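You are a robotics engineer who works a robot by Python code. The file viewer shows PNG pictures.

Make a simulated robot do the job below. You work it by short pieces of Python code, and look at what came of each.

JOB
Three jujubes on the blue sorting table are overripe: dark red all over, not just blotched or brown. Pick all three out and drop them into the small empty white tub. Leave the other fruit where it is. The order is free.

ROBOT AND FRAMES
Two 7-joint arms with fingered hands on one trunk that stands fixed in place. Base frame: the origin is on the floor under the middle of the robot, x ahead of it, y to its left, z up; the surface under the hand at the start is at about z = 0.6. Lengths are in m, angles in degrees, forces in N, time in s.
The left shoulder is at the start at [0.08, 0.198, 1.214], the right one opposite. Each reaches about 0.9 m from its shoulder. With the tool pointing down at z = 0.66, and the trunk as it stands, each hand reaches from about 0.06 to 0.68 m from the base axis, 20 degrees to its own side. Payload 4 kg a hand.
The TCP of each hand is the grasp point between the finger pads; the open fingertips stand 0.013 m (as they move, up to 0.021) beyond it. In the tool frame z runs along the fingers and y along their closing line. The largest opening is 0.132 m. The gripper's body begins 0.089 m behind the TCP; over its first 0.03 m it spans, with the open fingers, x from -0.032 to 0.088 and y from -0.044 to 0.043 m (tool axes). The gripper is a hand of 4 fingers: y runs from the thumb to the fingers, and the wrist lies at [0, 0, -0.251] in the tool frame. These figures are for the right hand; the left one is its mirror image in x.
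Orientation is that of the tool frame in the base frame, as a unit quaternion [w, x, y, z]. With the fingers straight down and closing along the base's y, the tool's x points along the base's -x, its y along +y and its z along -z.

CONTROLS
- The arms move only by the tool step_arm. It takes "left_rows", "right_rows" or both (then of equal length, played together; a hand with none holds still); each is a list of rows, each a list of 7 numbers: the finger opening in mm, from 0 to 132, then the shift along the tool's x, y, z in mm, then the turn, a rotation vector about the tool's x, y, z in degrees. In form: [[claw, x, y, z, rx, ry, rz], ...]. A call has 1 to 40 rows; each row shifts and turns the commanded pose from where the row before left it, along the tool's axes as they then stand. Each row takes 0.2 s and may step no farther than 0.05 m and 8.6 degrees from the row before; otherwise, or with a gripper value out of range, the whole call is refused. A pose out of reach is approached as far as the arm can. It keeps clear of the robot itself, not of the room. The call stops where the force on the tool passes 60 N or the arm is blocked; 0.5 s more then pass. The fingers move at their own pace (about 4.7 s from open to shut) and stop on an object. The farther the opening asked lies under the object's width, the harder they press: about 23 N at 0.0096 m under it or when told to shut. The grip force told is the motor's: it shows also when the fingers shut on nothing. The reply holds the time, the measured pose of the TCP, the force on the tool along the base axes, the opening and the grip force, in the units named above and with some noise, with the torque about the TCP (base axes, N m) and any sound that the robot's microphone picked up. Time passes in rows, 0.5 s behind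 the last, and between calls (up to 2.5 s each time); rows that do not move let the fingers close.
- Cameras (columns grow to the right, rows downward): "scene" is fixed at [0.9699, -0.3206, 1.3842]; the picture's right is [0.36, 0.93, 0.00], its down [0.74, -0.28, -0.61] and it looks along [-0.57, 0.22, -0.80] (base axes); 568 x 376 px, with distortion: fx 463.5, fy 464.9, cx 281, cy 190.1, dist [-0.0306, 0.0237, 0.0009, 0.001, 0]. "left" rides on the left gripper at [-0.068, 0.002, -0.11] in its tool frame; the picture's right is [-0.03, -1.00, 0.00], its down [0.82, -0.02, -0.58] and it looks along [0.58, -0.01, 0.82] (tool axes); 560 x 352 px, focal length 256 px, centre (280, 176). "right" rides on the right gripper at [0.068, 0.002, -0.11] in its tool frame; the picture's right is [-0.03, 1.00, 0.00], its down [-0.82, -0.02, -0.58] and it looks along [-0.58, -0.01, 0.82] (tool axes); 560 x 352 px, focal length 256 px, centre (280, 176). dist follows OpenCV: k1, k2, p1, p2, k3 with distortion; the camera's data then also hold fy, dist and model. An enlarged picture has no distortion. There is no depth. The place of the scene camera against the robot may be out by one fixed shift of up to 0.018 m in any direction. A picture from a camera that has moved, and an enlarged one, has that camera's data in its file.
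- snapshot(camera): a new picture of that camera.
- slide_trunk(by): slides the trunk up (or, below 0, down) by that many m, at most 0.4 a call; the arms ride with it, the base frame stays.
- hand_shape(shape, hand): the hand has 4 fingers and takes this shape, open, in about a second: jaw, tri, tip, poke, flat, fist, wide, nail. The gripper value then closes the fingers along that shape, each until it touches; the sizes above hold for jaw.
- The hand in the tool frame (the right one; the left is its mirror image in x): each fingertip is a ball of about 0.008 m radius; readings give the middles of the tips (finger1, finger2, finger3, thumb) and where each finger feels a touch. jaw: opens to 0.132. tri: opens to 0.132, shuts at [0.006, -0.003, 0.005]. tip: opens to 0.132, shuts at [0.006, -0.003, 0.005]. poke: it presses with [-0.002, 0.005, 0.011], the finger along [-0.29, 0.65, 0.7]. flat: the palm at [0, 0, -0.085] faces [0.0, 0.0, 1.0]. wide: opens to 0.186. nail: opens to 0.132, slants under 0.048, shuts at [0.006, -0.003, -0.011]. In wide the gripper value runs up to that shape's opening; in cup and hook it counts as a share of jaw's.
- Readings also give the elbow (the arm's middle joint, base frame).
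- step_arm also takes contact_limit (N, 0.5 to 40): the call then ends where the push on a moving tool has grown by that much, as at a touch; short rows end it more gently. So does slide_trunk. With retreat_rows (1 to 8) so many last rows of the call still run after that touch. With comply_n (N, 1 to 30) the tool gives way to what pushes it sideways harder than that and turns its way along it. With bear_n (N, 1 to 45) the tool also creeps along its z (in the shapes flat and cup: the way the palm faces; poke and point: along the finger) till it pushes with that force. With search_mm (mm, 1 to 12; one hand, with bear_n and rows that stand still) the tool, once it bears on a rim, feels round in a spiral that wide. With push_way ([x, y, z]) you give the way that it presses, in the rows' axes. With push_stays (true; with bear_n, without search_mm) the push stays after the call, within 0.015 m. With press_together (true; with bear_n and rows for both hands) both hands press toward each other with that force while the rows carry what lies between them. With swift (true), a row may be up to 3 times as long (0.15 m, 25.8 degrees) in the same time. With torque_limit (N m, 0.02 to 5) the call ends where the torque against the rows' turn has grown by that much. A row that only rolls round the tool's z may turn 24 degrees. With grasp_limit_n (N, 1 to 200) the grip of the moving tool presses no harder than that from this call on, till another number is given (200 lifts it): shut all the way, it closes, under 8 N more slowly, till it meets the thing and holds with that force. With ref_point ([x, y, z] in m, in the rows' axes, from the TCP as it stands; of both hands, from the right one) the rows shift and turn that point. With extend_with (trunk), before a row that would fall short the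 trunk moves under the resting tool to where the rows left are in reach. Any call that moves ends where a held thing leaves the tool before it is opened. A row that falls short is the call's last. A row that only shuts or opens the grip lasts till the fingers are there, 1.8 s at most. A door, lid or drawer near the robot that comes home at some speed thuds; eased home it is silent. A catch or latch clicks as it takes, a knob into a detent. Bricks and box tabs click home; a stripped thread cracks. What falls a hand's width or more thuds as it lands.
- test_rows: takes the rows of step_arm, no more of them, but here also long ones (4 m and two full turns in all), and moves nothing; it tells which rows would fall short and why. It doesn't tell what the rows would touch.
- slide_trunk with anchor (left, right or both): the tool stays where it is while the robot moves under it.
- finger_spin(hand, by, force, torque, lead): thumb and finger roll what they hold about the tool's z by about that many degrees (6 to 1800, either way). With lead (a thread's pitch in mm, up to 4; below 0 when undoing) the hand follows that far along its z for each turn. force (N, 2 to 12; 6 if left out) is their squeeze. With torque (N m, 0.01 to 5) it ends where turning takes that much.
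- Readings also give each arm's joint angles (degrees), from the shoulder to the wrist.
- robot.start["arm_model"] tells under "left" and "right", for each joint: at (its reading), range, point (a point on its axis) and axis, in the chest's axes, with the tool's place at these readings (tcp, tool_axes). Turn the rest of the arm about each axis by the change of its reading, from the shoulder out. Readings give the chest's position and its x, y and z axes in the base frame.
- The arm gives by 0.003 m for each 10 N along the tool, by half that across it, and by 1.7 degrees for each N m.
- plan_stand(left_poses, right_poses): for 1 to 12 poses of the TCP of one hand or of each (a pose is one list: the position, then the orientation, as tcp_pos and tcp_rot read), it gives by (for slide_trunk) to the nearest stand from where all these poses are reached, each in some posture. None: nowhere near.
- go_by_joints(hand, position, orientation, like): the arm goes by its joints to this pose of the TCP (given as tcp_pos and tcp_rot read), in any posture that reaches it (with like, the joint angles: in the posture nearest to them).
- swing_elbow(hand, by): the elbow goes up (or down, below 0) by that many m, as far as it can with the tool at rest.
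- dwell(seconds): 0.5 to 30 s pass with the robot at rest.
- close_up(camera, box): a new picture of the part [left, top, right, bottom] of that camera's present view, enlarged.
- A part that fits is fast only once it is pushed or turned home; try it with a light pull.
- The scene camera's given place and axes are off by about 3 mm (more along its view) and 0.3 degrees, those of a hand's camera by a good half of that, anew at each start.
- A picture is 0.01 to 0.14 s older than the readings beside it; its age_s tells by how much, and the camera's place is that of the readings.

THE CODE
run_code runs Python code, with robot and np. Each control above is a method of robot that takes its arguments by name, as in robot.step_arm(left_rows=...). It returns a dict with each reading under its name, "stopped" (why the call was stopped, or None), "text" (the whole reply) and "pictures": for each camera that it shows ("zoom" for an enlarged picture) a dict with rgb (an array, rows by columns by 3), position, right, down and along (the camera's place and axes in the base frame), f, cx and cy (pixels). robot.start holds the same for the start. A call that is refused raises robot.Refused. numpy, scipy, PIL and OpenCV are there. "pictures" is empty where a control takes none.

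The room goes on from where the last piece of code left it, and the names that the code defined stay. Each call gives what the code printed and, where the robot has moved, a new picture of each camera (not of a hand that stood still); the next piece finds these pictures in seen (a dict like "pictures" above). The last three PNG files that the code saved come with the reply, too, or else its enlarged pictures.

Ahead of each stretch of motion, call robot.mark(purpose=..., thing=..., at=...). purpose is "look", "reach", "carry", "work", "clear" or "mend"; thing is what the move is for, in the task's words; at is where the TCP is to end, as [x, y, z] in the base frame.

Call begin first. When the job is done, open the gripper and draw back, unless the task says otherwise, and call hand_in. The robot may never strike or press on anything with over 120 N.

Request:
begin()

```text
The code runs in /workdir/runs/start0.
time: 0.0
left_tcp_pos: [0.3794, 0.0838, 0.8702]
left_tcp_rot: [-0.002, 0.0, 1.0, 0.0]
left_contact_force: [-0.7, 0.3, 0.1]
left_torque: [-0.04, -0.01, 0.0]
left_gripper_width: 0.1319
left_gripper_force: 0.1
left_shape: jaw
left_fingertips: [[-0.018, 0.0737, 0.0053], [0.018, 0.0738, 0.005], [0.0176, -0.0742, 0.0061], [-0.0189, -0.0745, 0.0048]]
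left_joint angles: [-21.0, -44.8, 93.9, 68.5, 107.6, 162.0, -141.4]
left_elbow: [0.1105, 0.1874, 1.0133]
right_tcp_pos: [0.4428, -0.3689, 0.8698]
right_tcp_rot: [0.001, 0.0, 1.0, 0.0]
right_contact_force: [0.3, 0.1, 0.1]
right_torque: [0.02, 0.04, 0.02]
right_gripper_width: 0.1319
right_gripper_force: 0.1
right_shape: jaw
right_fingertips: [[0.0181, 0.0738, 0.005], [-0.0178, 0.0744, 0.005], [-0.0181, -0.0742, 0.0044], [0.0184, -0.0743, 0.0049]]
right_joint angles: [25.3, -18.3, 81.1, 55.3, 105.8, 163.9, -9.5]
right_elbow: [0.1843, -0.2461, 1.0097]
trunk travel left (down, up): [-0.624, 0.216]
chest position: [0.002, -0.0008, 1.2145]
chest axes: [[1.0, 0.0002, -0.0014], [-0.0002, 1.0, 0.0006], [0.0014, -0.0006, 1.0]]
at 0 s; pictures: scene, right, left
```

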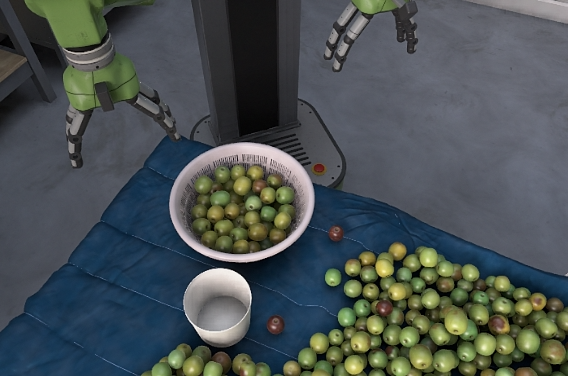

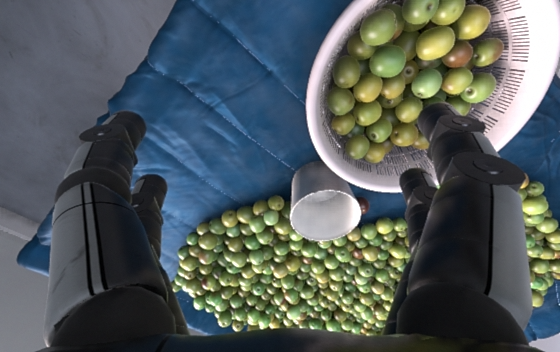

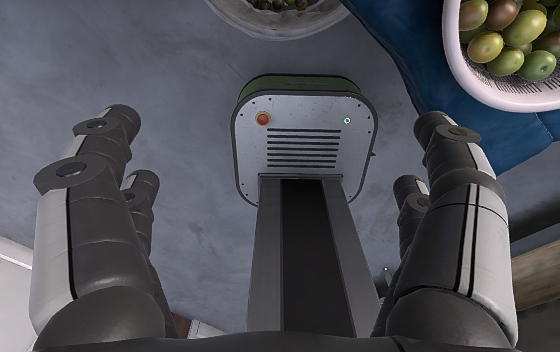

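```python
from PIL import Image
import cv2
print(robot.start.keys())
for k,v in robot.start['pictures'].items():
    print(k,{a:(b if a!='rgb' else b.shape) for a,b in v.items()})
print(robot.start['arm_model'])
r=robot.close_up(camera='scene',box=[290,200,568,376])
z1=r['pictures']['zoom']; print({a:(b if a!='rgb' else b.shape) for a,b in z1.items()})
r=robot.close_up(camera='scene',box=[120,260,340,376])
z2=r['pictures']['zoom']
r=robot.close_up(camera='scene',box=[160,130,360,270])
z3=r['pictures']['zoom']
```

```text
dict_keys(['stopped', 'text', 'time', 'left_tcp_pos', 'left_tcp_rot', 'left_contact_force', 'left_torque', 'left_gripper_width', 'left_gripper_force', 'left_shape', 'left_fingertips', 'left_joint angles', 'left_elbow', 'right_tcp_pos', 'right_tcp_rot', 'right_contact_force', 'right_torque', 'right_gripper_width', 'right_gripper_force', 'right_shape', 'right_fingertips', 'right_joint angles', 'right_elbow', 'trunk travel left (down, up)', 'chest position', 'chest axes', 'pictures', 'arm_model'])
scene {'position': array([ 0.9699, -0.3206,  1.3842]), 'right': array([0.3558, 0.9346, 0.    ]), 'down': array([ 0.7434, -0.283 , -0.606 ]), 'along': array([-0.5664,  0.2156, -0.7955]), 'f': 463.5, 'cx': 281.0, 'cy': 190.1, 'fy': 464.9, 'dist': array([-0.0306,  0.0237,  0.0009,  0.001 ,  0.    ]), 'model': 'radial', 'age_s': 0.129, 'rgb': (376, 568, 3)}
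right {'position': array([ 0.3729, -0.3668,  0.9805]), 'right': array([0.0248, 0.9997, 0.0017]), 'down': array([ 0.8164, -0.0213,  0.577 ]), 'along': array([ 0.5769, -0.0129, -0.8167]), 'f': 256.1, 'cx': 280.0, 'cy': 176.0, 'age_s': 0.106, 'rgb': (352, 560, 3)}
left {'position': array([0.4488, 0.0856, 0.9779]), 'right': array([ 0.0269, -0.9997, -0.0015]), 'down': array([-0.8147, -0.0227,  0.5794]), 'along': array([-0.5792, -0.0144, -0.815 ]), 'f': 256.1, 'cx': 280.0, 'cy': 176.0, 'age_s': 0.099, 'rgb': (352, 560, 3)}
{'left': {'at': [-20.97, -44.81, 93.91, 68.5, 107.58, 161.98, -141.44], 'range': [[-107.0, 107.0], [-66.0, 124.0], [-26.0, 95.0], [2.0, 147.0], [-164.0, 164.0], [-164.0, 164.0], [-172.0, 172.0]], 'point': [[0.0781, 0.1983, 0.1002], [0.0782, 0.1983, 0.0001], [-0.0321, 0.2405, -0.1192], [0.1086, 0.1866, -0.2017], [0.205, 0.1497, -0.1882], [0.3765, 0.084, -0.0918], [0.3766, 0.0839, -0.1618]], 'axis': [[-0.0014, 0.0006, 1.0], [-0.3578, -0.9338, 0.0], [-0.3578, -0.9338, 0.0], [-0.3578, -0.9338, 0.0], [-0.8268, 0.3168, -0.4647], [-0.6782, 0.54, 0.4985], [-0.002, 0.0006, 1.0]], 'slides': [False, False, False, False, False, False, False], 'tcp': [0.377, 0.0838, -0.3431], 'tool_axes': [[-1.0, -0.0003, -0.002], [-0.0003, 1.0, -0.0006], [0.002, -0.0006, -1.0]]}, 'right': {'at': [25.33, -18.29, 81.06, 55.32, 105.83, 163.88, -9.51], 'range': [[-107.0, 107.0], [-66.0, 124.0], [-26.0, 95.0], [2.0, 147.0], [-164.0, 164.0], [-164.0, 164.0], [-172.0, 172.0]], 'point': [[0.0781, -0.1967, 0.1004], [0.0782, -0.1968, 0.0004], [0.0308, -0.1743, -0.1592], [0.1808, -0.2453, -0.2037], [0.2739, -0.2894, -0.1894], [0.4392, -0.3677, -0.0914], [0.4394, -0.3677, -0.1614]], 'axis': [[0.0014, -0.0006, -1.0], [-0.4278, -0.9039, -0.0001], [-0.4278, -0.9039, -0.0001], [-0.4278, -0.9039, -0.0001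], [0.7967, -0.3771, 0.4722], [0.8552, -0.1434, -0.4981], [0.0023, -0.0006, -1.0]], 'slides': [False, False, False, False, False, False, False], 'tcp': [0.4398, -0.3678, -0.3427], 'tool_axes': [[-1.0, 0.0, -0.0023], [0.0, 1.0, -0.0006], [0.0023, -0.0006, -1.0]]}}
{'position': array([ 0.9699, -0.3206,  1.3842]), 'right': array([0.3558, 0.9346, 0.    ]), 'down': array([ 0.7434, -0.283 , -0.606 ]), 'along': array([-0.5664,  0.2156, -0.7955]), 'f': 940.1, 'cx': -18.3, 'cy': -11.0, 'age_s': 0.129, 'rgb': (377, 568, 3)}
at 0 s; pictures: 002_zoom.png, 003_zoom.png, 004_zoom.png
```

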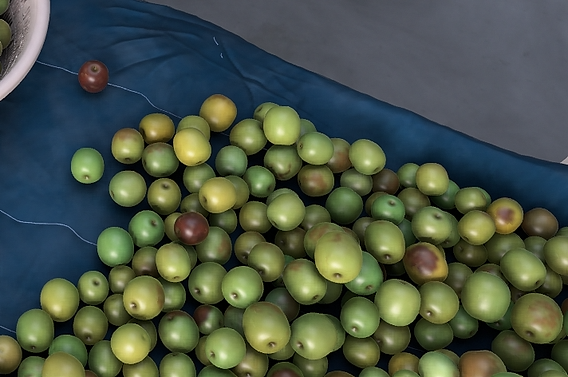

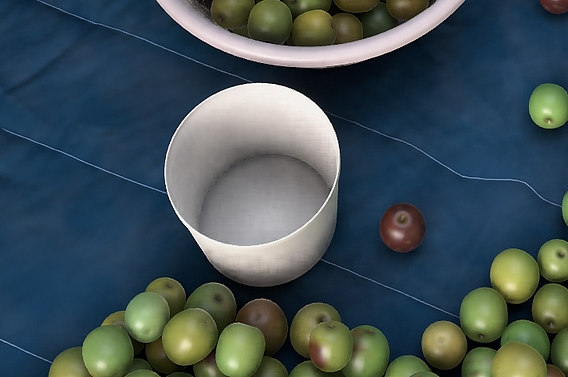

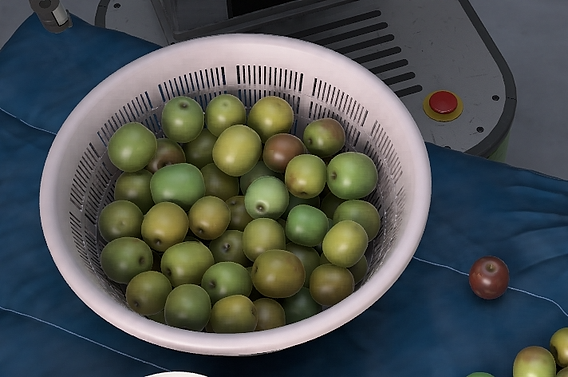

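```python
Z={}
for n,(u,v) in dict(A=(335.5,233),B=(275.5,325),C=(384,308)).items():
    r=robot.close_up(camera='scene',box=[int(u-47),int(v-31),int(u+47),int(v+31)])
    Z[n]=r['pictures']['zoom']; print({a:(b if a!='rgb' else b.shape) for a,b in Z[n].items()})
```

```text
{'position': array([ 0.9699, -0.3206,  1.3842]), 'right': array([0.3558, 0.9346, 0.    ]), 'down': array([ 0.7434, -0.283 , -0.606 ]), 'along': array([-0.5664,  0.2156, -0.7955]), 'f': 2796.5, 'cx': -42.4, 'cy': -70.0, 'age_s': 0.129, 'rgb': (377, 568, 3)}
{'position': array([ 0.9699, -0.3206,  1.3842]), 'right': array([0.3558, 0.9346, 0.    ]), 'down': array([ 0.7434, -0.283 , -0.606 ]), 'along': array([-0.5664,  0.2156, -0.7955]), 'f': 2791.7, 'cx': 320.4, 'cy': -623.8, 'age_s': 0.129, 'rgb': (377, 568, 3)}
{'position': array([ 0.9699, -0.3206,  1.3842]), 'right': array([0.3558, 0.9346, 0.    ]), 'down': array([ 0.7434, -0.283 , -0.606 ]), 'along': array([-0.5664,  0.2156, -0.7955]), 'f': 2784.5, 'cx': -336.5, 'cy': -519.8, 'age_s': 0.129, 'rgb': (377, 568, 3)}
at 0 s; pictures: 005_zoom.png, 006_zoom.png, 007_zoom.png
```

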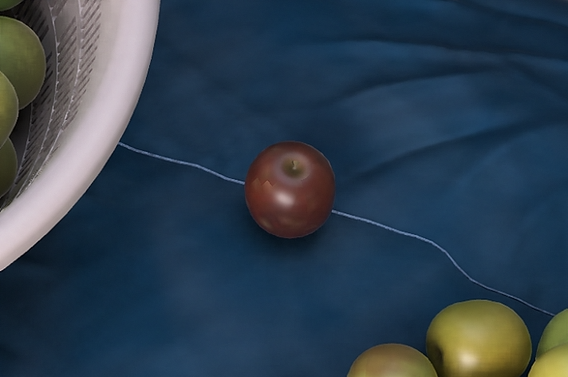

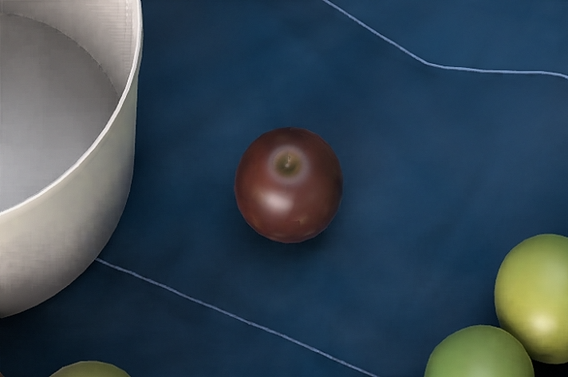

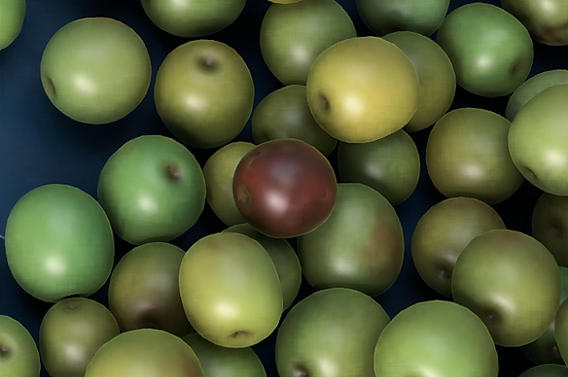

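```python
ZR={}
for n,b in dict(tub=[270,150,420,245],heap=[160,180,440,350],rr=[440,150,560,290]).items():
    r=robot.close_up(camera='right',box=b)
    ZR[n]=r['pictures']['zoom']; print({a:(b if a!='rgb' else b.shape) for a,b in ZR[n].items()})
```

```text
{'position': array([ 0.3729, -0.3668,  0.9805]), 'right': array([0.0248, 0.9997, 0.0017]), 'down': array([ 0.8164, -0.0213,  0.577 ]), 'along': array([ 0.5769, -0.0129, -0.8167]), 'f': 948.9, 'cx': 39.2, 'cy': 96.3, 'age_s': 0.106, 'rgb': (352, 560, 3)}
{'position': array([ 0.3729, -0.3668,  0.9805]), 'right': array([0.0248, 0.9997, 0.0017]), 'down': array([ 0.8164, -0.0213,  0.577 ]), 'along': array([ 0.5769, -0.0129, -0.8167]), 'f': 512.2, 'cx': 240.0, 'cy': 0.0, 'age_s': 0.106, 'rgb': (352, 560, 3)}
{'position': array([ 0.3729, -0.3668,  0.9805]), 'right': array([0.0248, 0.9997, 0.0017]), 'down': array([ 0.8164, -0.0213,  0.577 ]), 'along': array([ 0.5769, -0.0129, -0.8167]), 'f': 643.9, 'cx': -144.0, 'cy': 65.4, 'age_s': 0.106, 'rgb': (352, 560, 3)}
at 0 s; pictures: 008_zoom.png, 009_zoom.png, 010_zoom.png
```

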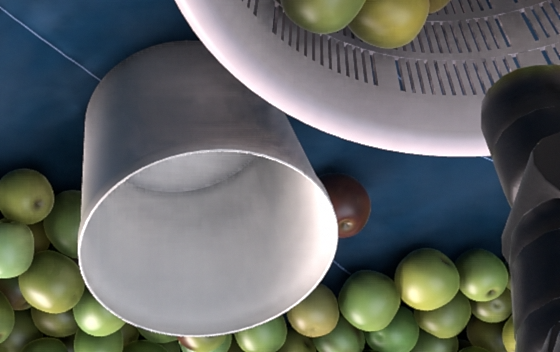

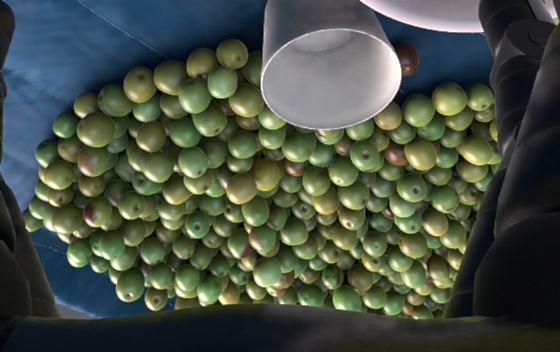

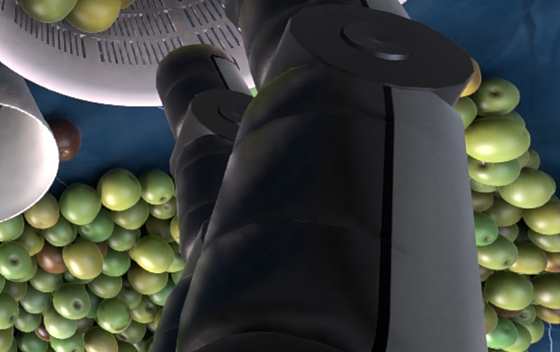

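```python
from scipy.spatial.transform import Rotation as Rot
from scipy.optimize import least_squares
def ray(c,u,v):
    if 'dist' in c:
        K=np.array([[c['f'],0,c['cx']],[0,c.get('fy',c['f']),c['cy']],[0,0,1.]])
        x,y=cv2.undistortPoints(np.array([[[u,v]]],float),K,np.array(c['dist']))[0,0]
    else:
        x=(u-c['cx'])/c['f']; y=(v-c['cy'])/c.get('fy',c['f'])
    d=x*c['right']+y*c['down']+c['along']
    return np.array(c['position'],float),d/np.linalg.norm(d)
def proj(c,P,sh=0):
    P=np.atleast_2d(P)-np.array(c['position'])-sh
    X=np.stack([P@c['right'],P@c['down'],P@c['along']],1)
    K=np.array([[c['f'],0,c['cx']],[0,c.get('fy',c['f']),c['cy']],[0,0,1.]])
    return cv2.projectPoints(X,np.zeros(3),np.zeros(3),K,np.array(c.get('dist',np.zeros(5)),float))[0][:,0]
def atz(r,z):
    o,d=r; return o+d*(z-o[2])/d[2]
def tri(rs):
    A=0;b=0
    for o,d in rs:
        M=np.eye(3)-np.outer(d,d);A=A+M;b=b+M@o
    P=np.linalg.solve(A,b)
    return P,[np.linalg.norm(np.cross(P-o,d)) for o,d in rs]
np.set_printoptions(precision=4,suppress=True)
def R_of(q): return Rot.from_quat([q[1],q[2],q[3],q[0]])
S0=robot.start['pictures']
print('B stem',tri([ray(Z['B'],288,163),ray(ZR['tub'],348,222)]))
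print('B ctr',tri([ray(Z['B'],288.5,185),ray(ZR['tub'],340,206)]))
for z in (0.6,0.615,0.63,0.65):
    print(z,atz(ray(Z['A'],290,189),z),atz(ray(Z['B'],288.5,185),z),atz(ray(Z['C'],285,188),z))
for h in ('right','left'):
    p=np.array(robot.start[h+'_tcp_pos']);R=R_of(robot.start[h+'_tcp_rot'])
    T=p+R.apply(robot.start[h+'_fingertips']); print(h,T,proj(S0['scene'],T))
ZT={}
for n,b in dict(r=[50,90,200,189],l=[305,0,435,86],t=[157,265,281,350]).items():
    r=robot.close_up(camera='scene',box=b)
    ZT[n]=r['pictures']['zoom']
for n,h in (('r','right'),('l','left')):
    p=np.array(robot.start[h+'_tcp_pos']);R=R_of(robot.start[h+'_tcp_rot'])
    T=p+R.apply(robot.start[h+'_fingertips'])
    im=cv2.resize(ZT[n]['rgb'],None,fx=2,fy=2,interpolation=cv2.INTER_CUBIC)
    for t,uv in zip(T,proj(ZT[n],T)):
        rad=0.008*ZT[n]['f']/((t-ZT[n]['position'])@ZT[n]['along'])
        cv2.circle(im,tuple(int(x) for x in np.round(uv*2)),int(rad*2),(255,0,0),1)
    Image.fromarray(im).save(f'tips_{n}.png')
Image.fromarray(cv2.resize(ZT['t']['rgb'],None,fx=2,fy=2,interpolation=cv2.INTER_CUBIC)).save('tub.png')
```

```text
B stem (array([ 0.6919, -0.2243,  0.6401]), [np.float64(1.5716932027463698e-05), np.float64(1.571693202751062e-05)])
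B ctr (array([ 0.6931, -0.2247,  0.6272]), [np.float64(5.987771209980788e-05), np.float64(5.987771209978883e-05)])
0.6 [ 0.5507 -0.0439  0.6   ] [ 0.6831 -0.2213  0.6   ] [ 0.7238 -0.0297  0.6   ]
0.615 [ 0.5587 -0.0492  0.615 ] [ 0.6886 -0.2232  0.615 ] [ 0.7285 -0.0352  0.615 ]
0.63 [ 0.5667 -0.0545  0.63  ] [ 0.6941 -0.2251  0.63  ] [ 0.7332 -0.0408  0.63  ]
0.65 [ 0.5774 -0.0616  0.65  ] [ 0.7014 -0.2277  0.65  ] [ 0.7395 -0.0482  0.65  ]
right [[ 0.4247 -0.2951  0.8648]
 [ 0.4606 -0.2945  0.8648]
 [ 0.4609 -0.4431  0.8654]
 [ 0.4244 -0.4432  0.8649]] [[172.9366 127.8517]
 [178.5009 143.3946]
 [ 79.2048 170.0776]
 [ 76.7295 152.9275]]
left [[0.3974 0.1575 0.8648]
 [0.3614 0.1576 0.8653]
 [0.3618 0.0096 0.8642]
 [0.3983 0.0093 0.8653]] [[414.5545  54.6145]
 [404.6079  43.2457]
 [332.445   61.3511]
 [341.1109  73.0801]]
at 0 s; pictures: tips_r.png, tips_l.png, tub.png
```

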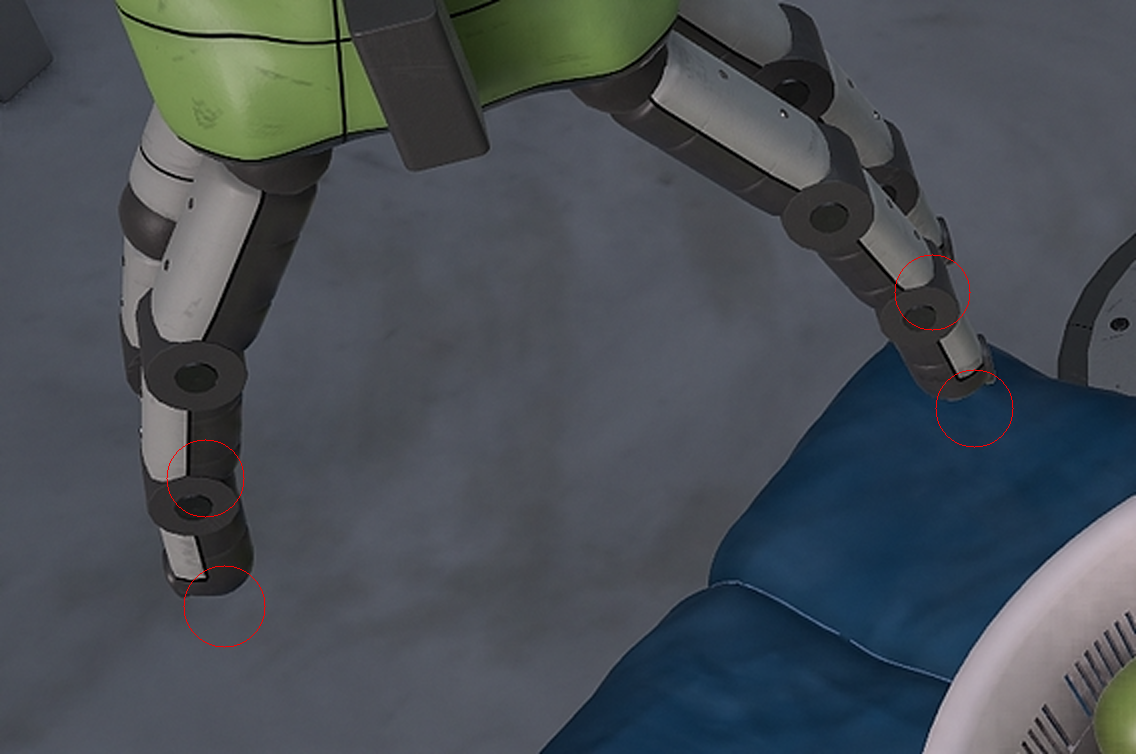

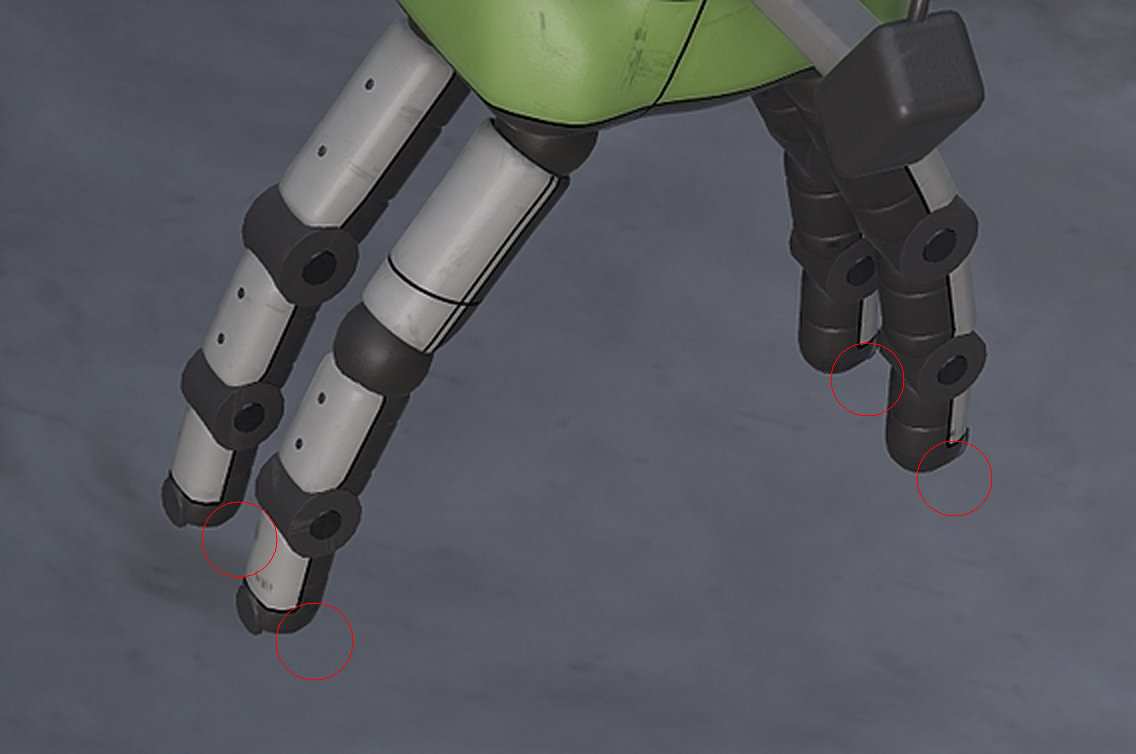

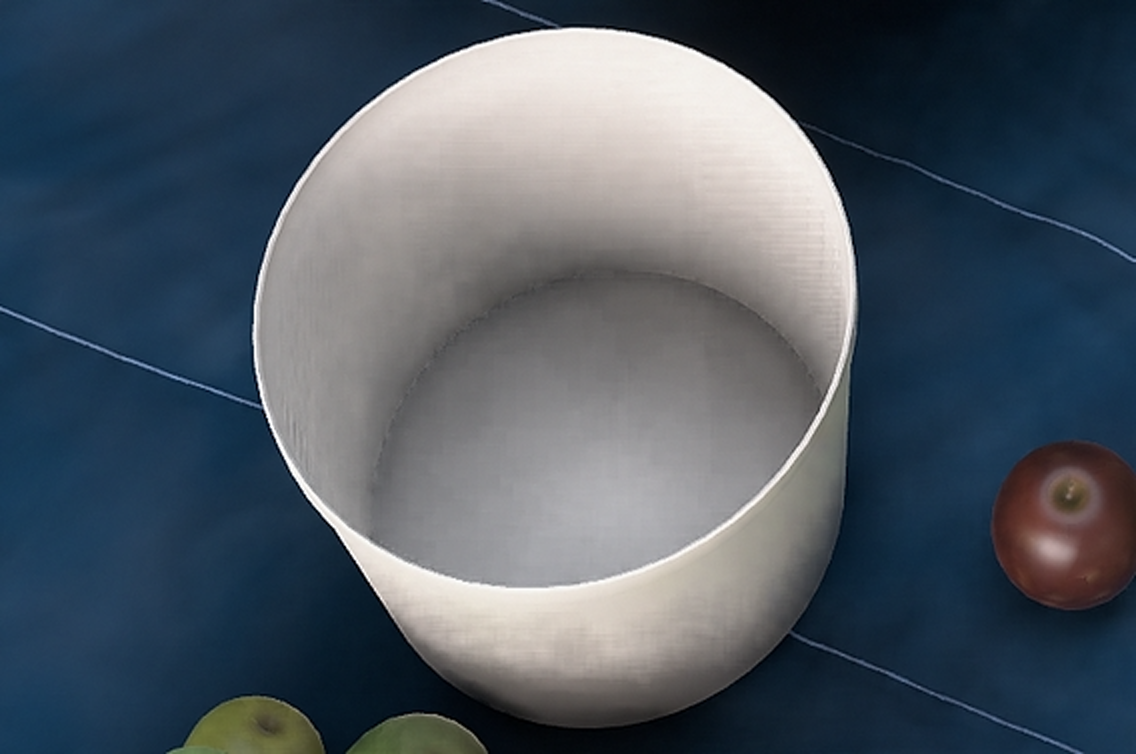

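```python
def tipsW(rd,h):
    return np.array(rd[h+'_tcp_pos'])+R_of(rd[h+'_tcp_rot']).apply(rd[h+'_fingertips'])
Tr=tipsW(robot.start,'right');Tl=tipsW(robot.start,'left')
obs=[(ZT['r'],Tr[1],(955,363)),(ZT['r'],Tr[2],(210,557)),(ZT['l'],Tl[0],(924,434)),(ZT['l'],Tl[1],(836,337)),(ZT['l'],Tl[2],(207,490)),(ZT['l'],Tl[3],(283,596))]
rimS=np.array([(580,27),(700,52),(800,123),(856,270),(832,395),(750,510),(650,572),(540,593),(430,575),(335,527),(272,430),(254,330),(290,200),(400,83),(480,43)])/2
rimR=np.array([(79,250),(90,213),(130,174),(180,154),(220,150),(270,158),(315,183),(338,232),(325,275),(280,315),(200,337),(140,327),(95,295)])
def res(x):
    sh=x[:3];c=x[3:6];r=x[6]
    e=[]
    for cam,P,uv in obs:
        o,d=ray(cam,uv[0]/2,uv[1]/2); e+=list(np.cross(P-o-sh,d)/0.0015)
    for uv in rimS:
        o,d=ray(ZT['t'],*uv); e.append((np.linalg.norm(atz((o+sh,d),c[2])-c)-r)/0.002)
    for uv in rimR:
        e.append((np.linalg.norm(atz(ray(ZR['tub'],*uv),c[2])-c)-r)/0.002)
    e+=list(sh/0.01)
    return np.array(e)
s=least_squares(res,[0,0,0,.67,-.32,.7,.055]);print(s.x,np.abs(s.fun).max())
SH=s.x[:3];TUB=s.x[3:6];TUBR=s.x[6]
def sray(c,u,v):
    o,d=ray(c,u,v);return o+SH,d
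print('B stem',tri([sray(Z['B'],288,163),ray(ZR['tub'],348,222)]))
print('B ctr',tri([sray(Z['B'],288.5,185),ray(ZR['tub'],340,206)]))
for z in (0.6,0.615,0.63,0.65):
    print(z,atz(sray(Z['A'],290,189),z),atz(sray(Z['B'],288.5,185),z),atz(sray(Z['C'],285,188),z))
for n,w,z,uv in (('A',90,.617,(290,189)),('B',108,.617,(288.5,185)),('C',102,.645,(285,188))):
    P=atz(sray(Z[n],*uv),z);print(n,w*((P-Z[n]['position']-SH)@Z[n]['along'])/Z[n]['f'])
# basket rim
bS=np.array([(240,34),(340,55),(410,115),(431,185),(405,265),(340,325),(240,354),(150,340),(75,285),(40,200),(65,120),(140,58)])
bR=np.array([(307,100),(315,60),(335,22),(312,140),(335,175),(375,190),(540,105),(555,70)])
def res2(x):
    c=x[:3];r=x[3]
    return [np.linalg.norm(atz(sray(z3,*uv),c[2])-c)-r for uv in bS]+[np.linalg.norm(atz(ray(S0['right'],*uv),c[2])-c)-r for uv in bR]
s=least_squares(res2,[.5,-.2,.7,.12]);print('basket',s.x,s.fun)
BAS=s.x
```

```text
[ 0.0114  0.0017 -0.0033  0.6574 -0.3032  0.6926  0.054 ] 1.14201560562974
B stem (array([ 0.7008, -0.2211,  0.6306]), [np.float64(0.0007504528576618748), np.float64(0.0007504528576619436)])
B ctr (array([ 0.7019, -0.2215,  0.6174]), [np.float64(0.0007657121663478639), np.float64(0.0007657121663478801)])
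0.6 [ 0.5639 -0.0434  0.6   ] [ 0.6958 -0.2201  0.6   ] [ 0.7362 -0.0292  0.6   ]
0.615 [ 0.5719 -0.0487  0.615 ] [ 0.7012 -0.222   0.615 ] [ 0.7409 -0.0348  0.615 ]
0.63 [ 0.5799 -0.054   0.63  ] [ 0.7067 -0.2239  0.63  ] [ 0.7456 -0.0403  0.63  ]
0.65 [ 0.5906 -0.061   0.65  ] [ 0.714  -0.2264  0.65  ] [ 0.7519 -0.0478  0.65  ]
A 0.028872504717426088
B 0.030437698782955252
C 0.028393978528445177
basket [ 0.4768 -0.2037  0.6899  0.1351] [ 0.0002 -0.0008 -0.0015 -0.0013 -0.0008  0.0012  0.002   0.0007 -0.0024
 -0.0006  0.0006  0.0003 -0.001   0.0005  0.0012 -0.0008  0.0017 -0.0017
  0.0024  0.0002]
at 0 s; pictures: none, as the robot has not moved
```

```python
R0=Rot.from_matrix(np.diag([-1.,1,-1]))
def ori(yaw,tilt=0,az=180):
    # yaw about base z from the start orientation; the wrist leans by tilt toward azimuth az
    a=np.radians(az); ax=np.array([-np.sin(a),np.cos(a),0])
    return Rot.from_rotvec(ax*np.radians(tilt))*Rot.from_euler('z',yaw,degrees=True)*R0
def quat(R):
    q=R.as_quat();return [q[3],q[0],q[1],q[2]]
def pose(p,R): return [float(x) for x in list(p)+quat(R)]
A=np.array([.572,-.049,.615]);B=np.array([.702,-.222,.617]);C=np.array([.749,-.044,.64])
def ps(l):
    r=robot.plan_stand(right_poses=l); return r['text']
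print(ori(0,20,180).as_matrix())
for t in (0,10,15,20): print('B',t,ps([pose(B,ori(61,t,145))]))
for t in (0,10): print('A',t,ps([pose(A,ori(58,t,145))]))
for t in (10,15,20,25,30): print('C',t,ps([pose(C,ori(60,t,193))]),ps([pose(C,ori(-55,t,193))]),ps([pose(C,ori(125,t,193))]))
for t in (0,10,15): print('T',t,ps([pose(TUB,ori(61,t,145))]))
for n,uv,z in (('yel',(362,90),.64),('grn',(230,290),.64)):
    P=atz(sray(Z['C'],*uv),z);print(n,P,P-C,np.degrees(np.arctan2(*(P-C)[1::-1])))
```

```text
[[-0.9397  0.      0.342 ]
 [-0.      1.     -0.    ]
 [-0.342  -0.     -0.9397]]
B 0 by: None
B 10 by: -0.3
B 15 by: -0.3
B 20 by: -0.3
A 0 by: -0.3
A 10 by: -0.2
C 10 by: None by: None by: None
C 15 by: None by: None by: None
C 20 by: -0.3 by: -0.3 by: -0.3
C 25 by: -0.3 by: -0.3 by: -0.3
C 30 by: -0.3 by: -0.3 by: -0.3
T 0 by: -0.2
T 10 by: -0.2
T 15 by: -0.3
yel [ 0.7304 -0.0092  0.64  ] [-0.0186  0.0348  0.    ] 118.09283367997963
grn [ 0.7695 -0.0723  0.64  ] [ 0.0205 -0.0283  0.    ] -54.101593908001114
at 0 s; pictures: scene
```

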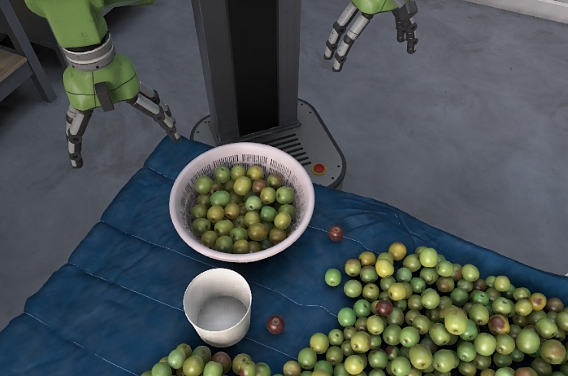

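```python
AM=robot.start['arm_model']['right']
q0=np.array(AM['at']);PT=np.array(AM['point']);AX=np.array(AM['axis']);AX/=np.linalg.norm(AX,axis=1)[:,None];RG=np.array(AM['range'])
CH=np.array(robot.start['chest position'])
def fk(q,dz=0):
    R=np.eye(3);t=np.zeros(3);pts=[]
    for i in range(7):
        pts.append(R@PT[i]+t)
        Ri=cv2.Rodrigues(AX[i]*np.radians(q[i]-q0[i]))[0]
        t=t+R@(PT[i]-Ri@PT[i]);R=R@Ri
    o=CH+[0,0,dz]
    return R@np.array(AM['tcp'])+t+o,R@np.array(AM['tool_axes']).T,np.array(pts)+o
def ik(p,R,dz,qi=None):
    qi=q0 if qi is None else qi
    M=R.as_matrix()
    def f(q):
        a,b,_=fk(q,dz)
        return np.r_[(a-p)*1000,cv2.Rodrigues(b@M.T)[0].ravel()*300,(q-qi)*0.005]
    s=least_squares(f,np.clip(qi,RG[:,0]+.5,RG[:,1]-.5),bounds=(RG[:,0],RG[:,1]))
    return s.x,np.linalg.norm(s.fun[:6])
np.set_printoptions(precision=3,suppress=True,linewidth=170)
for dz in (-.15,-.2,-.25,-.3):
    print('dz',dz)
    for n,p,R in [('B15',B,ori(61,15,150)),('B20',B,ori(61,20,150)),('B25',B,ori(61,25,155)),('A0',A,ori(58)),('A10',A,ori(58,10,150)),('C20',C,ori(-55,20,193)),('C25',C,ori(-55,25,193)),('C30',C,ori(-55,30,193)),('C25b',C,ori(120,25,193)),('T10',TUB,ori(61,10,160))]:
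        q,e=ik(p,R,dz);print(n,round(e,1),q.round(0),fk(q,dz)[2][[2,3,4]].ravel())
for uv in [(345,0),(395,60),(418,110),(490,172),(560,145)]:
    print(atz(ray(S0['left'],*uv),.6))
for uv in [(166,137),(315,184),(380,200),(450,233),(568,277)]:
    print(atz(sray(S0['scene'],*uv),.6))
```

```text
dz -0.15
B15 0.0 [ -1.  36.  21.  39. 142.  99.  -1.] [ 0.179 -0.196  0.929  0.339 -0.194  0.866  0.439 -0.192  0.84 ]
B20 0.0 [ -2.  27.  32.  36. 141.  94.   4.] [ 0.158 -0.195  0.916  0.321 -0.189  0.861  0.421 -0.186  0.834]
B25 0.0 [ -2.  20.  38.  38. 143.  88.   7.] [ 0.137 -0.195  0.907  0.299 -0.189  0.849  0.4   -0.185  0.823]
A0 0.0 [-17.  14.  47.  37. 138. 123.   6.] [ 0.12  -0.186  0.902  0.278 -0.138  0.854  0.376 -0.108  0.834]
A10 0.0 [-21.   7.  48.  48. 132. 118.  11.] [ 0.1   -0.19   0.898  0.248 -0.135  0.831  0.345 -0.098  0.817]
C20 0.0 [-13.  51.   9.  31. 156.  84. 134.] [ 0.208 -0.168  0.96   0.367 -0.132  0.907  0.463 -0.11   0.873]
C25 0.0 [-13.  42.  16.  37. 157.  82. 134.] [ 0.189 -0.173  0.939  0.346 -0.137  0.88   0.444 -0.114  0.852]
C30 0.0 [-13.  34.  22.  40. 158.  78. 136.] [ 0.172 -0.177  0.926  0.327 -0.141  0.861  0.426 -0.118  0.836]
C25b 0.0 [-13.  40.  21.  32. 157.  81. -40.] [ 0.186 -0.173  0.937  0.347 -0.136  0.887  0.444 -0.114  0.857]
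T10 0.0 [ 10.  24.  48.  33. 139. 117. -20.] [ 0.148 -0.209  0.912  0.317 -0.238  0.895  0.419 -0.255  0.886]
dz -0.2
B15 0.0 [ -1.  32.  37.  31. 139. 105.  -4.] [ 0.169 -0.196  0.872  0.339 -0.194  0.845  0.441 -0.192  0.826]
B20 0.0 [ -2.  26.  41.  34. 138. 101.  -1.] [ 0.153 -0.195  0.863  0.321 -0.189  0.831  0.424 -0.186  0.814]
B25 0.0 [ -2.  18.  46.  38. 140.  96.   2.] [ 0.134 -0.196  0.856  0.3   -0.189  0.815  0.403 -0.185  0.8  ]
A0 0.0 [-17.  14.  54.  37. 131. 133.   0.] [ 0.119 -0.186  0.852  0.281 -0.137  0.822  0.38  -0.107  0.813]
A10 0.0 [-21.   8.  51.  51. 125. 130.   3.] [ 0.102 -0.19   0.849  0.254 -0.132  0.793  0.352 -0.096  0.792]
C20 0.0 [-13.  47.  21.  29. 153.  92. 130.] [ 0.201 -0.17   0.901  0.366 -0.132  0.873  0.465 -0.109  0.85 ]
C25 0.0 [-13.  38.  28.  33. 154.  89. 132.] [ 0.182 -0.174  0.884  0.347 -0.137  0.85   0.446 -0.114  0.832]
C30 0.0 [-13.  31.  33.  37. 155.  85. 133.] [ 0.165 -0.178  0.871  0.328 -0.141  0.831  0.429 -0.118  0.816]
C25b 0.0 [-13.  39.  28.  34. 154.  90. -43.] [ 0.183 -0.174  0.884  0.347 -0.137  0.849  0.447 -0.114  0.831]
T10 0.0 [ 10.  26.  51.  34. 133. 127. -26.] [ 0.154 -0.21   0.864  0.323 -0.239  0.863  0.426 -0.256  0.865]
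dz -0.25
B15 0.0 [ -1.  33.  41.  32. 135. 114.  -9.] [ 0.171 -0.196  0.824  0.342 -0.194  0.811  0.446 -0.192  0.803]
B20 0.0 [ -2.  26.  45.  36. 134. 110.  -6.] [ 0.155 -0.195  0.815  0.326 -0.189  0.796  0.43  -0.186  0.791]
B25 0.0 [ -2.  19.  49.  40. 136. 105.  -3.] [ 0.136 -0.195  0.807  0.306 -0.189  0.78   0.41  -0.185  0.777]
A0 0.0 [-17.  15.  62.  33. 125. 142.  -6.] [ 0.121 -0.185  0.802  0.285 -0.136  0.797  0.385 -0.106  0.796]
A10 0.0 [-21.   7.  62.  44. 121. 137.  -2.] [ 0.1   -0.19   0.798  0.259 -0.131  0.773  0.356 -0.094  0.779]
C20 0.0 [-13.  47.  27.  29. 149. 100. 127.] [ 0.201 -0.17   0.851  0.368 -0.132  0.841  0.468 -0.109  0.829]
C25 0.0 [-13.  39.  34.  33. 151.  97. 129.] [ 0.183 -0.174  0.834  0.35  -0.136  0.82   0.451 -0.113  0.812]
C30 0.0 [-13.  32.  39.  37. 153.  92. 130.] [ 0.166 -0.178  0.822  0.332 -0.14   0.801  0.434 -0.117  0.796]
C25b 0.0 [-13.  39.  32.  35. 150.  98. -47.] [ 0.184 -0.174  0.835  0.351 -0.136  0.815  0.452 -0.112  0.809]
T10 0.0 [ 10.  30.  52.  34. 127. 137. -33.] [ 0.163 -0.212  0.82   0.332 -0.24   0.834  0.434 -0.257  0.846]
dz -0.3
B15 0.0 [ -1.  35.  43.  33. 130. 122. -15.] [ 0.177 -0.196  0.778  0.349 -0.194  0.78   0.453 -0.192  0.783]
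B20 0.0 [ -2.  29.  47.  37. 129. 119. -12.] [ 0.162 -0.195  0.768  0.334 -0.189  0.764  0.438 -0.186  0.77 ]
B25 0.0 [ -2.  22.  51.  42. 132. 113.  -9.] [ 0.144 -0.195  0.759  0.315 -0.189  0.747  0.418 -0.184  0.756]
A0 0.0 [-17.  18.  65.  33. 115. 154. -17.] [ 0.129 -0.183  0.755  0.293 -0.133  0.769  0.392 -0.103  0.778]
A10 0.0 [-21.  10.  67.  42. 112. 147. -10.] [ 0.107 -0.188  0.749  0.268 -0.127  0.747  0.364 -0.091  0.762]
C20 0.0 [-13.  50.  31.  28. 146. 108. 124.] [ 0.205 -0.169  0.806  0.372 -0.131  0.813  0.474 -0.107  0.81 ]
C25 0.0 [-13.  41.  39.  31. 148. 104. 125.] [ 0.188 -0.173  0.788  0.355 -0.135  0.793  0.456 -0.111  0.794]
C30 0.0 [-13.  34.  43.  36. 150.  99. 127.] [ 0.171 -0.177  0.775  0.339 -0.138  0.773  0.44  -0.115  0.777]
C25b 0.0 [-13.  42.  35.  35. 147. 105. -50.] [ 0.189 -0.173  0.79   0.357 -0.134  0.787  0.458 -0.111  0.79 ]
T10 0.0 [ 10.  35.  54.  33. 119. 146. -40.] [ 0.176 -0.214  0.778  0.342 -0.242  0.81   0.442 -0.259  0.831]
[0.445 0.007 0.6  ]
[ 0.379 -0.073  0.6  ]
[ 0.31  -0.129  0.6  ]
[ 0.2   -0.296  0.6  ]
[ 0.257 -0.385  0.6  ]
[ 0.185 -0.302  0.6  ]
[ 0.436 -0.033  0.6  ]
[0.523 0.077 0.6  ]
[0.644 0.168 0.6  ]
[0.805 0.321 0.6  ]
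at 0 s; pictures: none, as the robot has not moved
```

```python
from scipy.spatial.transform import Slerp
last=robot.start
def cur(): return np.array(last['right_tcp_pos']),R_of(last['right_tcp_rot'])
def mkrows(Ps,Rs,gs,p=None,R=None):
    if p is None: p,R=cur()
    rows=[]
    for P,Q,g in zip(Ps,Rs,gs):
        rows.append([float(g)]+[float(x) for x in R.inv().apply(P-p)*1000]+[float(x) for x in np.degrees((R.inv()*Q).as_rotvec())])
        p,R=P,Q
    return rows
def bez(ctrl,t):
    c=[np.array(x,float) for x in ctrl]
    while len(c)>1: c=[a*(1-t)+b*t for a,b in zip(c[:-1],c[1:])]
    return c[0]
def ease(t): return 0.35*t+0.65*(3*t*t-2*t**3)
def path(ctrl,R1,n,rs=(0,1),p=None,R=None):
    if p is None: p,R=cur()
    tt=np.linspace(0,1,300);pp=np.array([bez([p]+list(ctrl),t) for t in tt])
    L=np.r_[0,np.cumsum(np.linalg.norm(np.diff(pp,axis=0),axis=1))];L/=L[-1]
    sl=Slerp([0,1],Rot.concatenate([R,R1]))
    ss=[ease((i+1)/n) for i in range(n)]
    Ps=[bez([p]+list(ctrl),np.interp(s,L,tt)) for s in ss]
    Rs=[sl(np.clip((s-rs[0])/(rs[1]-rs[0]),0,1)) for s in ss]
    return Ps,Rs
def show(r):
    print('stopped',r['stopped']);print('\n'.join(l for l in r['text'].split('\n') if not l.startswith('left') and not l.startswith('chest axes')))
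def go(rows,**k):
    global last
    last=robot.step_arm(right_rows=rows,**k);show(last);return last
RB=ori(61,17,148)
preB=B-RB.apply([0.006,-0.003,0.10])+[0,0,.15]
Ps,Rs=path([preB],RB,13)
rows=mkrows(Ps,Rs,[54]*13)
print(robot.test_rows(right_rows=rows)['text'])
robot.mark(purpose='reach',thing='overripe jujube beside the tub',at=[float(x) for x in B])
last=robot.hand_shape(shape='tip',hand='right');show(last)
Ps,Rs=path([preB],RB,13)
go(mkrows(Ps,Rs,[54]*13));print(preB)
```

```text
every row is in reach
right fingertips at the last pose, as now bent (base frame): [[0.607, -0.181, 0.836], [0.624, -0.15, 0.835], [0.748, -0.218, 0.878], [0.731, -0.25, 0.879]]
stopped None
time: 0.9
right_tcp_pos: [0.4427, -0.3692, 0.87]
right_tcp_rot: [0.0, 0.0, 1.0, 0.001]
right_contact_force: [-0.3, -0.5, -0.1]
right_torque: [-0.01, 0.0, 0.02]
right_gripper_width: 0.1319
right_gripper_force: 0.0
right_shape: tip
right_fingertips: [[0.0181, 0.0738, 0.005], [-0.0178, 0.0744, 0.005], [-0.0181, -0.0742, 0.0044], [0.0184, -0.0743, 0.0049]]
right_joint angles: [25.4, -18.3, 81.2, 55.1, 105.8, 163.9, -9.6]
right_elbow: [0.1801, -0.2456, 1.0087]
trunk travel left (down, up): [-0.624, 0.216]
chest position: [0.002, -0.0008, 1.2145]
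stopped None
time: 4.6
right_tcp_pos: [0.6755, -0.2, 0.8622]
right_tcp_rot: [0.067, -0.501, 0.852, -0.134]
right_contact_force: [-0.2, -0.3, -0.8]
right_torque: [0.0, -0.03, 0.01]
right_gripper_width: 0.0534
right_gripper_force: 0.1
right_shape: tip
right_fingertips: [[0.0178, 0.0351, 0.0059], [-0.0188, 0.0343, 0.0063], [-0.0178, -0.0351, 0.006], [0.0186, -0.0351, 0.0052]]
right_joint angles: [-4.1, 21.4, 49.8, 37.7, 130.7, 116.6, -7.7]
right_elbow: [0.3087, -0.1803, 1.0401]
right joints allow a turn about the tool's z of: [190.0, -170.0]
trunk travel left (down, up): [-0.624, 0.216]
chest position: [0.003, 0.0005, 1.2152]
[ 0.678 -0.2    0.862]
at 5 s; pictures: scene, right
```

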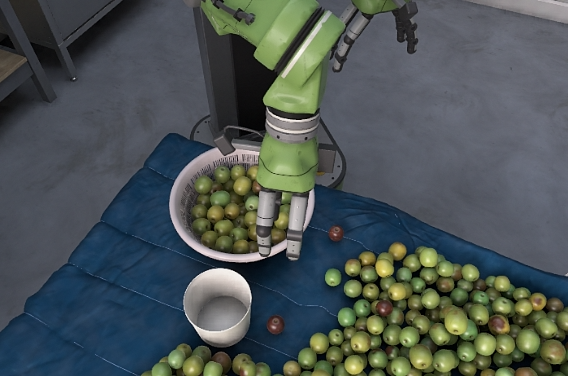

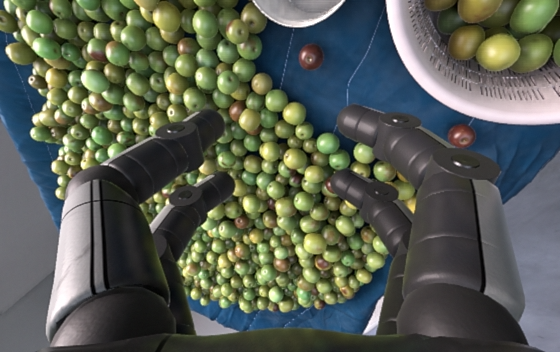

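```python
H1=seen['right'];Z1={}
for n,(u,v) in dict(A=(461,137),B=(311,57),C=(240,112)).items():
    r=robot.close_up(camera='right',box=[int(u-56),int(v-35),int(u+56),int(v+35)])
    Z1[n]=r['pictures']['zoom']
```

```text
at 5 s; pictures: 043_zoom.png, 044_zoom.png, 045_zoom.png
```

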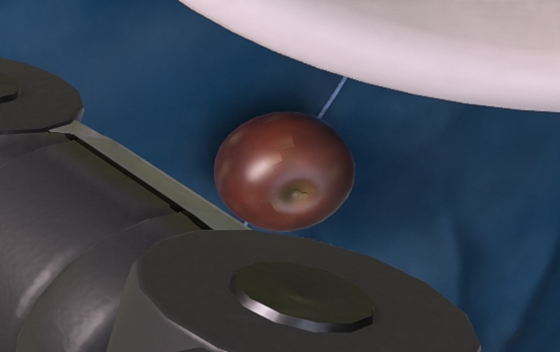

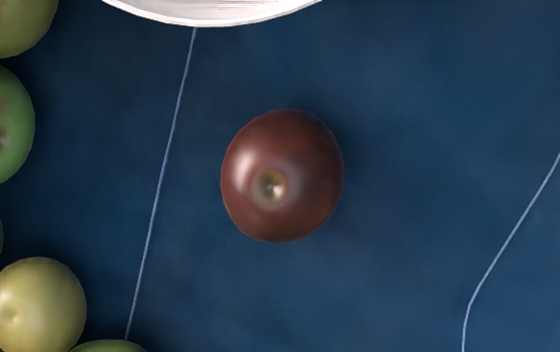

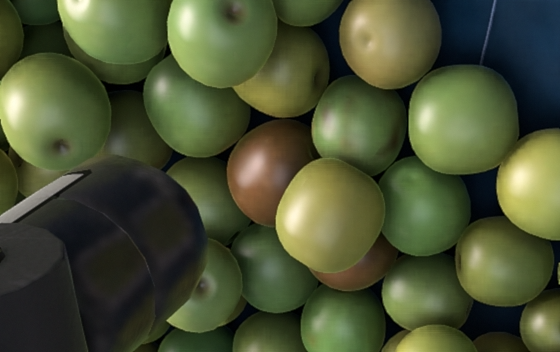

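```python
print('A',tri([sray(Z['A'],290,189),ray(Z1['A'],284.5,171)]),tri([sray(Z['A'],293,168),ray(Z1['A'],295,192)]))
print('B',tri([sray(Z['B'],288.5,185),ray(Z1['B'],282,175.5),ray(ZR['tub'],340,206)]),tri([ray(Z1['B'],272,186),ray(ZR['tub'],348,222)]))
print(proj(H1,np.array([atz(sray(Z['C'],285,188),z) for z in (.62,.64,.66)])))
r=robot.close_up(camera='right',box=[275,145,387,215]);Z1['C']=r['pictures']['zoom']
r=robot.close_up(camera='right',box=[170,170,410,320]);Z1['far']=r['pictures']['zoom']
r=robot.close_up(camera='right',box=[0,0,280,176]);Z1['l']=r['pictures']['zoom']
```

```text
A (array([ 0.569, -0.047,  0.61 ]), [np.float64(2.6932783277326726e-05), np.float64(2.693278327734088e-05)]) (array([ 0.57 , -0.048,  0.624]), [np.float64(0.00011053363013641213), np.float64(0.00011053363013645465)])
B (array([ 0.701, -0.222,  0.617]), [np.float64(0.0009439408675979673), np.float64(0.0015385463174485926), np.float64(0.0013362807893595857)]) (array([ 0.699, -0.222,  0.633]), [np.float64(0.0008981279951811082), np.float64(0.0008981279951811703)])
[[338.816 181.722]
 [331.641 186.26 ]
 [323.894 191.16 ]]
at 5 s; pictures: 046_zoom.png, 047_zoom.png, 048_zoom.png
```

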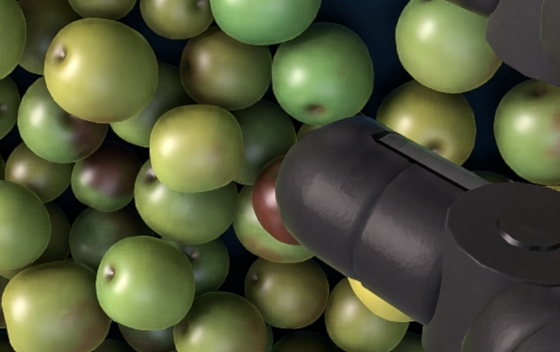

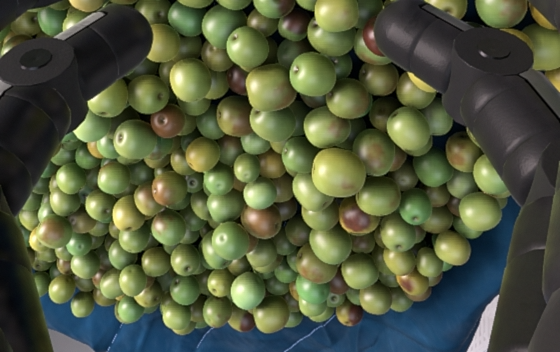

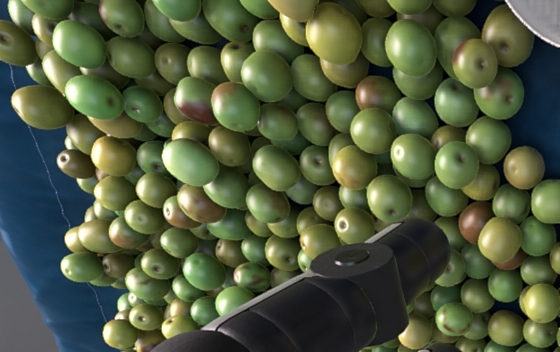

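```python
last=robot.slide_trunk(by=-0.15);show(last)
H2=robot.snapshot(camera='right')['pictures']['right']
B=np.array([.701,-.222,.617]);A=np.array([.569,-.047,.611])
Z2={}
for n,P in dict(B=B,C=C,A=A).items():
    u,v=proj(H2,P)[0];print(n,u,v)
    u=np.clip(u,56,504);v=np.clip(v,35,317)
    Z2[n]=robot.close_up(camera='right',box=[int(u-56),int(v-35),int(u+56),int(v+35)])['pictures']['zoom']
```

```text
stopped None
time: 6.9
right_tcp_pos: [0.6755, -0.1997, 0.7141]
right_tcp_rot: [0.066, -0.502, 0.852, -0.132]
right_contact_force: [-0.1, 0.1, 0.0]
right_torque: [-0.03, 0.04, 0.03]
right_gripper_width: 0.0534
right_gripper_force: 0.0
right_shape: tip
right_fingertips: [[0.0178, 0.0351, 0.0059], [-0.0188, 0.0343, 0.0063], [-0.0178, -0.0351, 0.006], [0.0186, -0.0351, 0.0052]]
right_joint angles: [-4.1, 22.1, 47.5, 40.0, 130.3, 117.6, -8.8]
right_elbow: [0.3126, -0.1813, 0.8828]
trunk travel left (down, up): [-0.474, 0.366]
chest position: [0.002, -0.0005, 1.0666]
B 275.3102500901012 91.02436032950675
C 312.1974355938185 264.7343055632722
A 508.8468918260097 212.67094609580474
at 7 s; pictures: scene, right, left, 051_zoom.png, 052_zoom.png, 053_zoom.png
```

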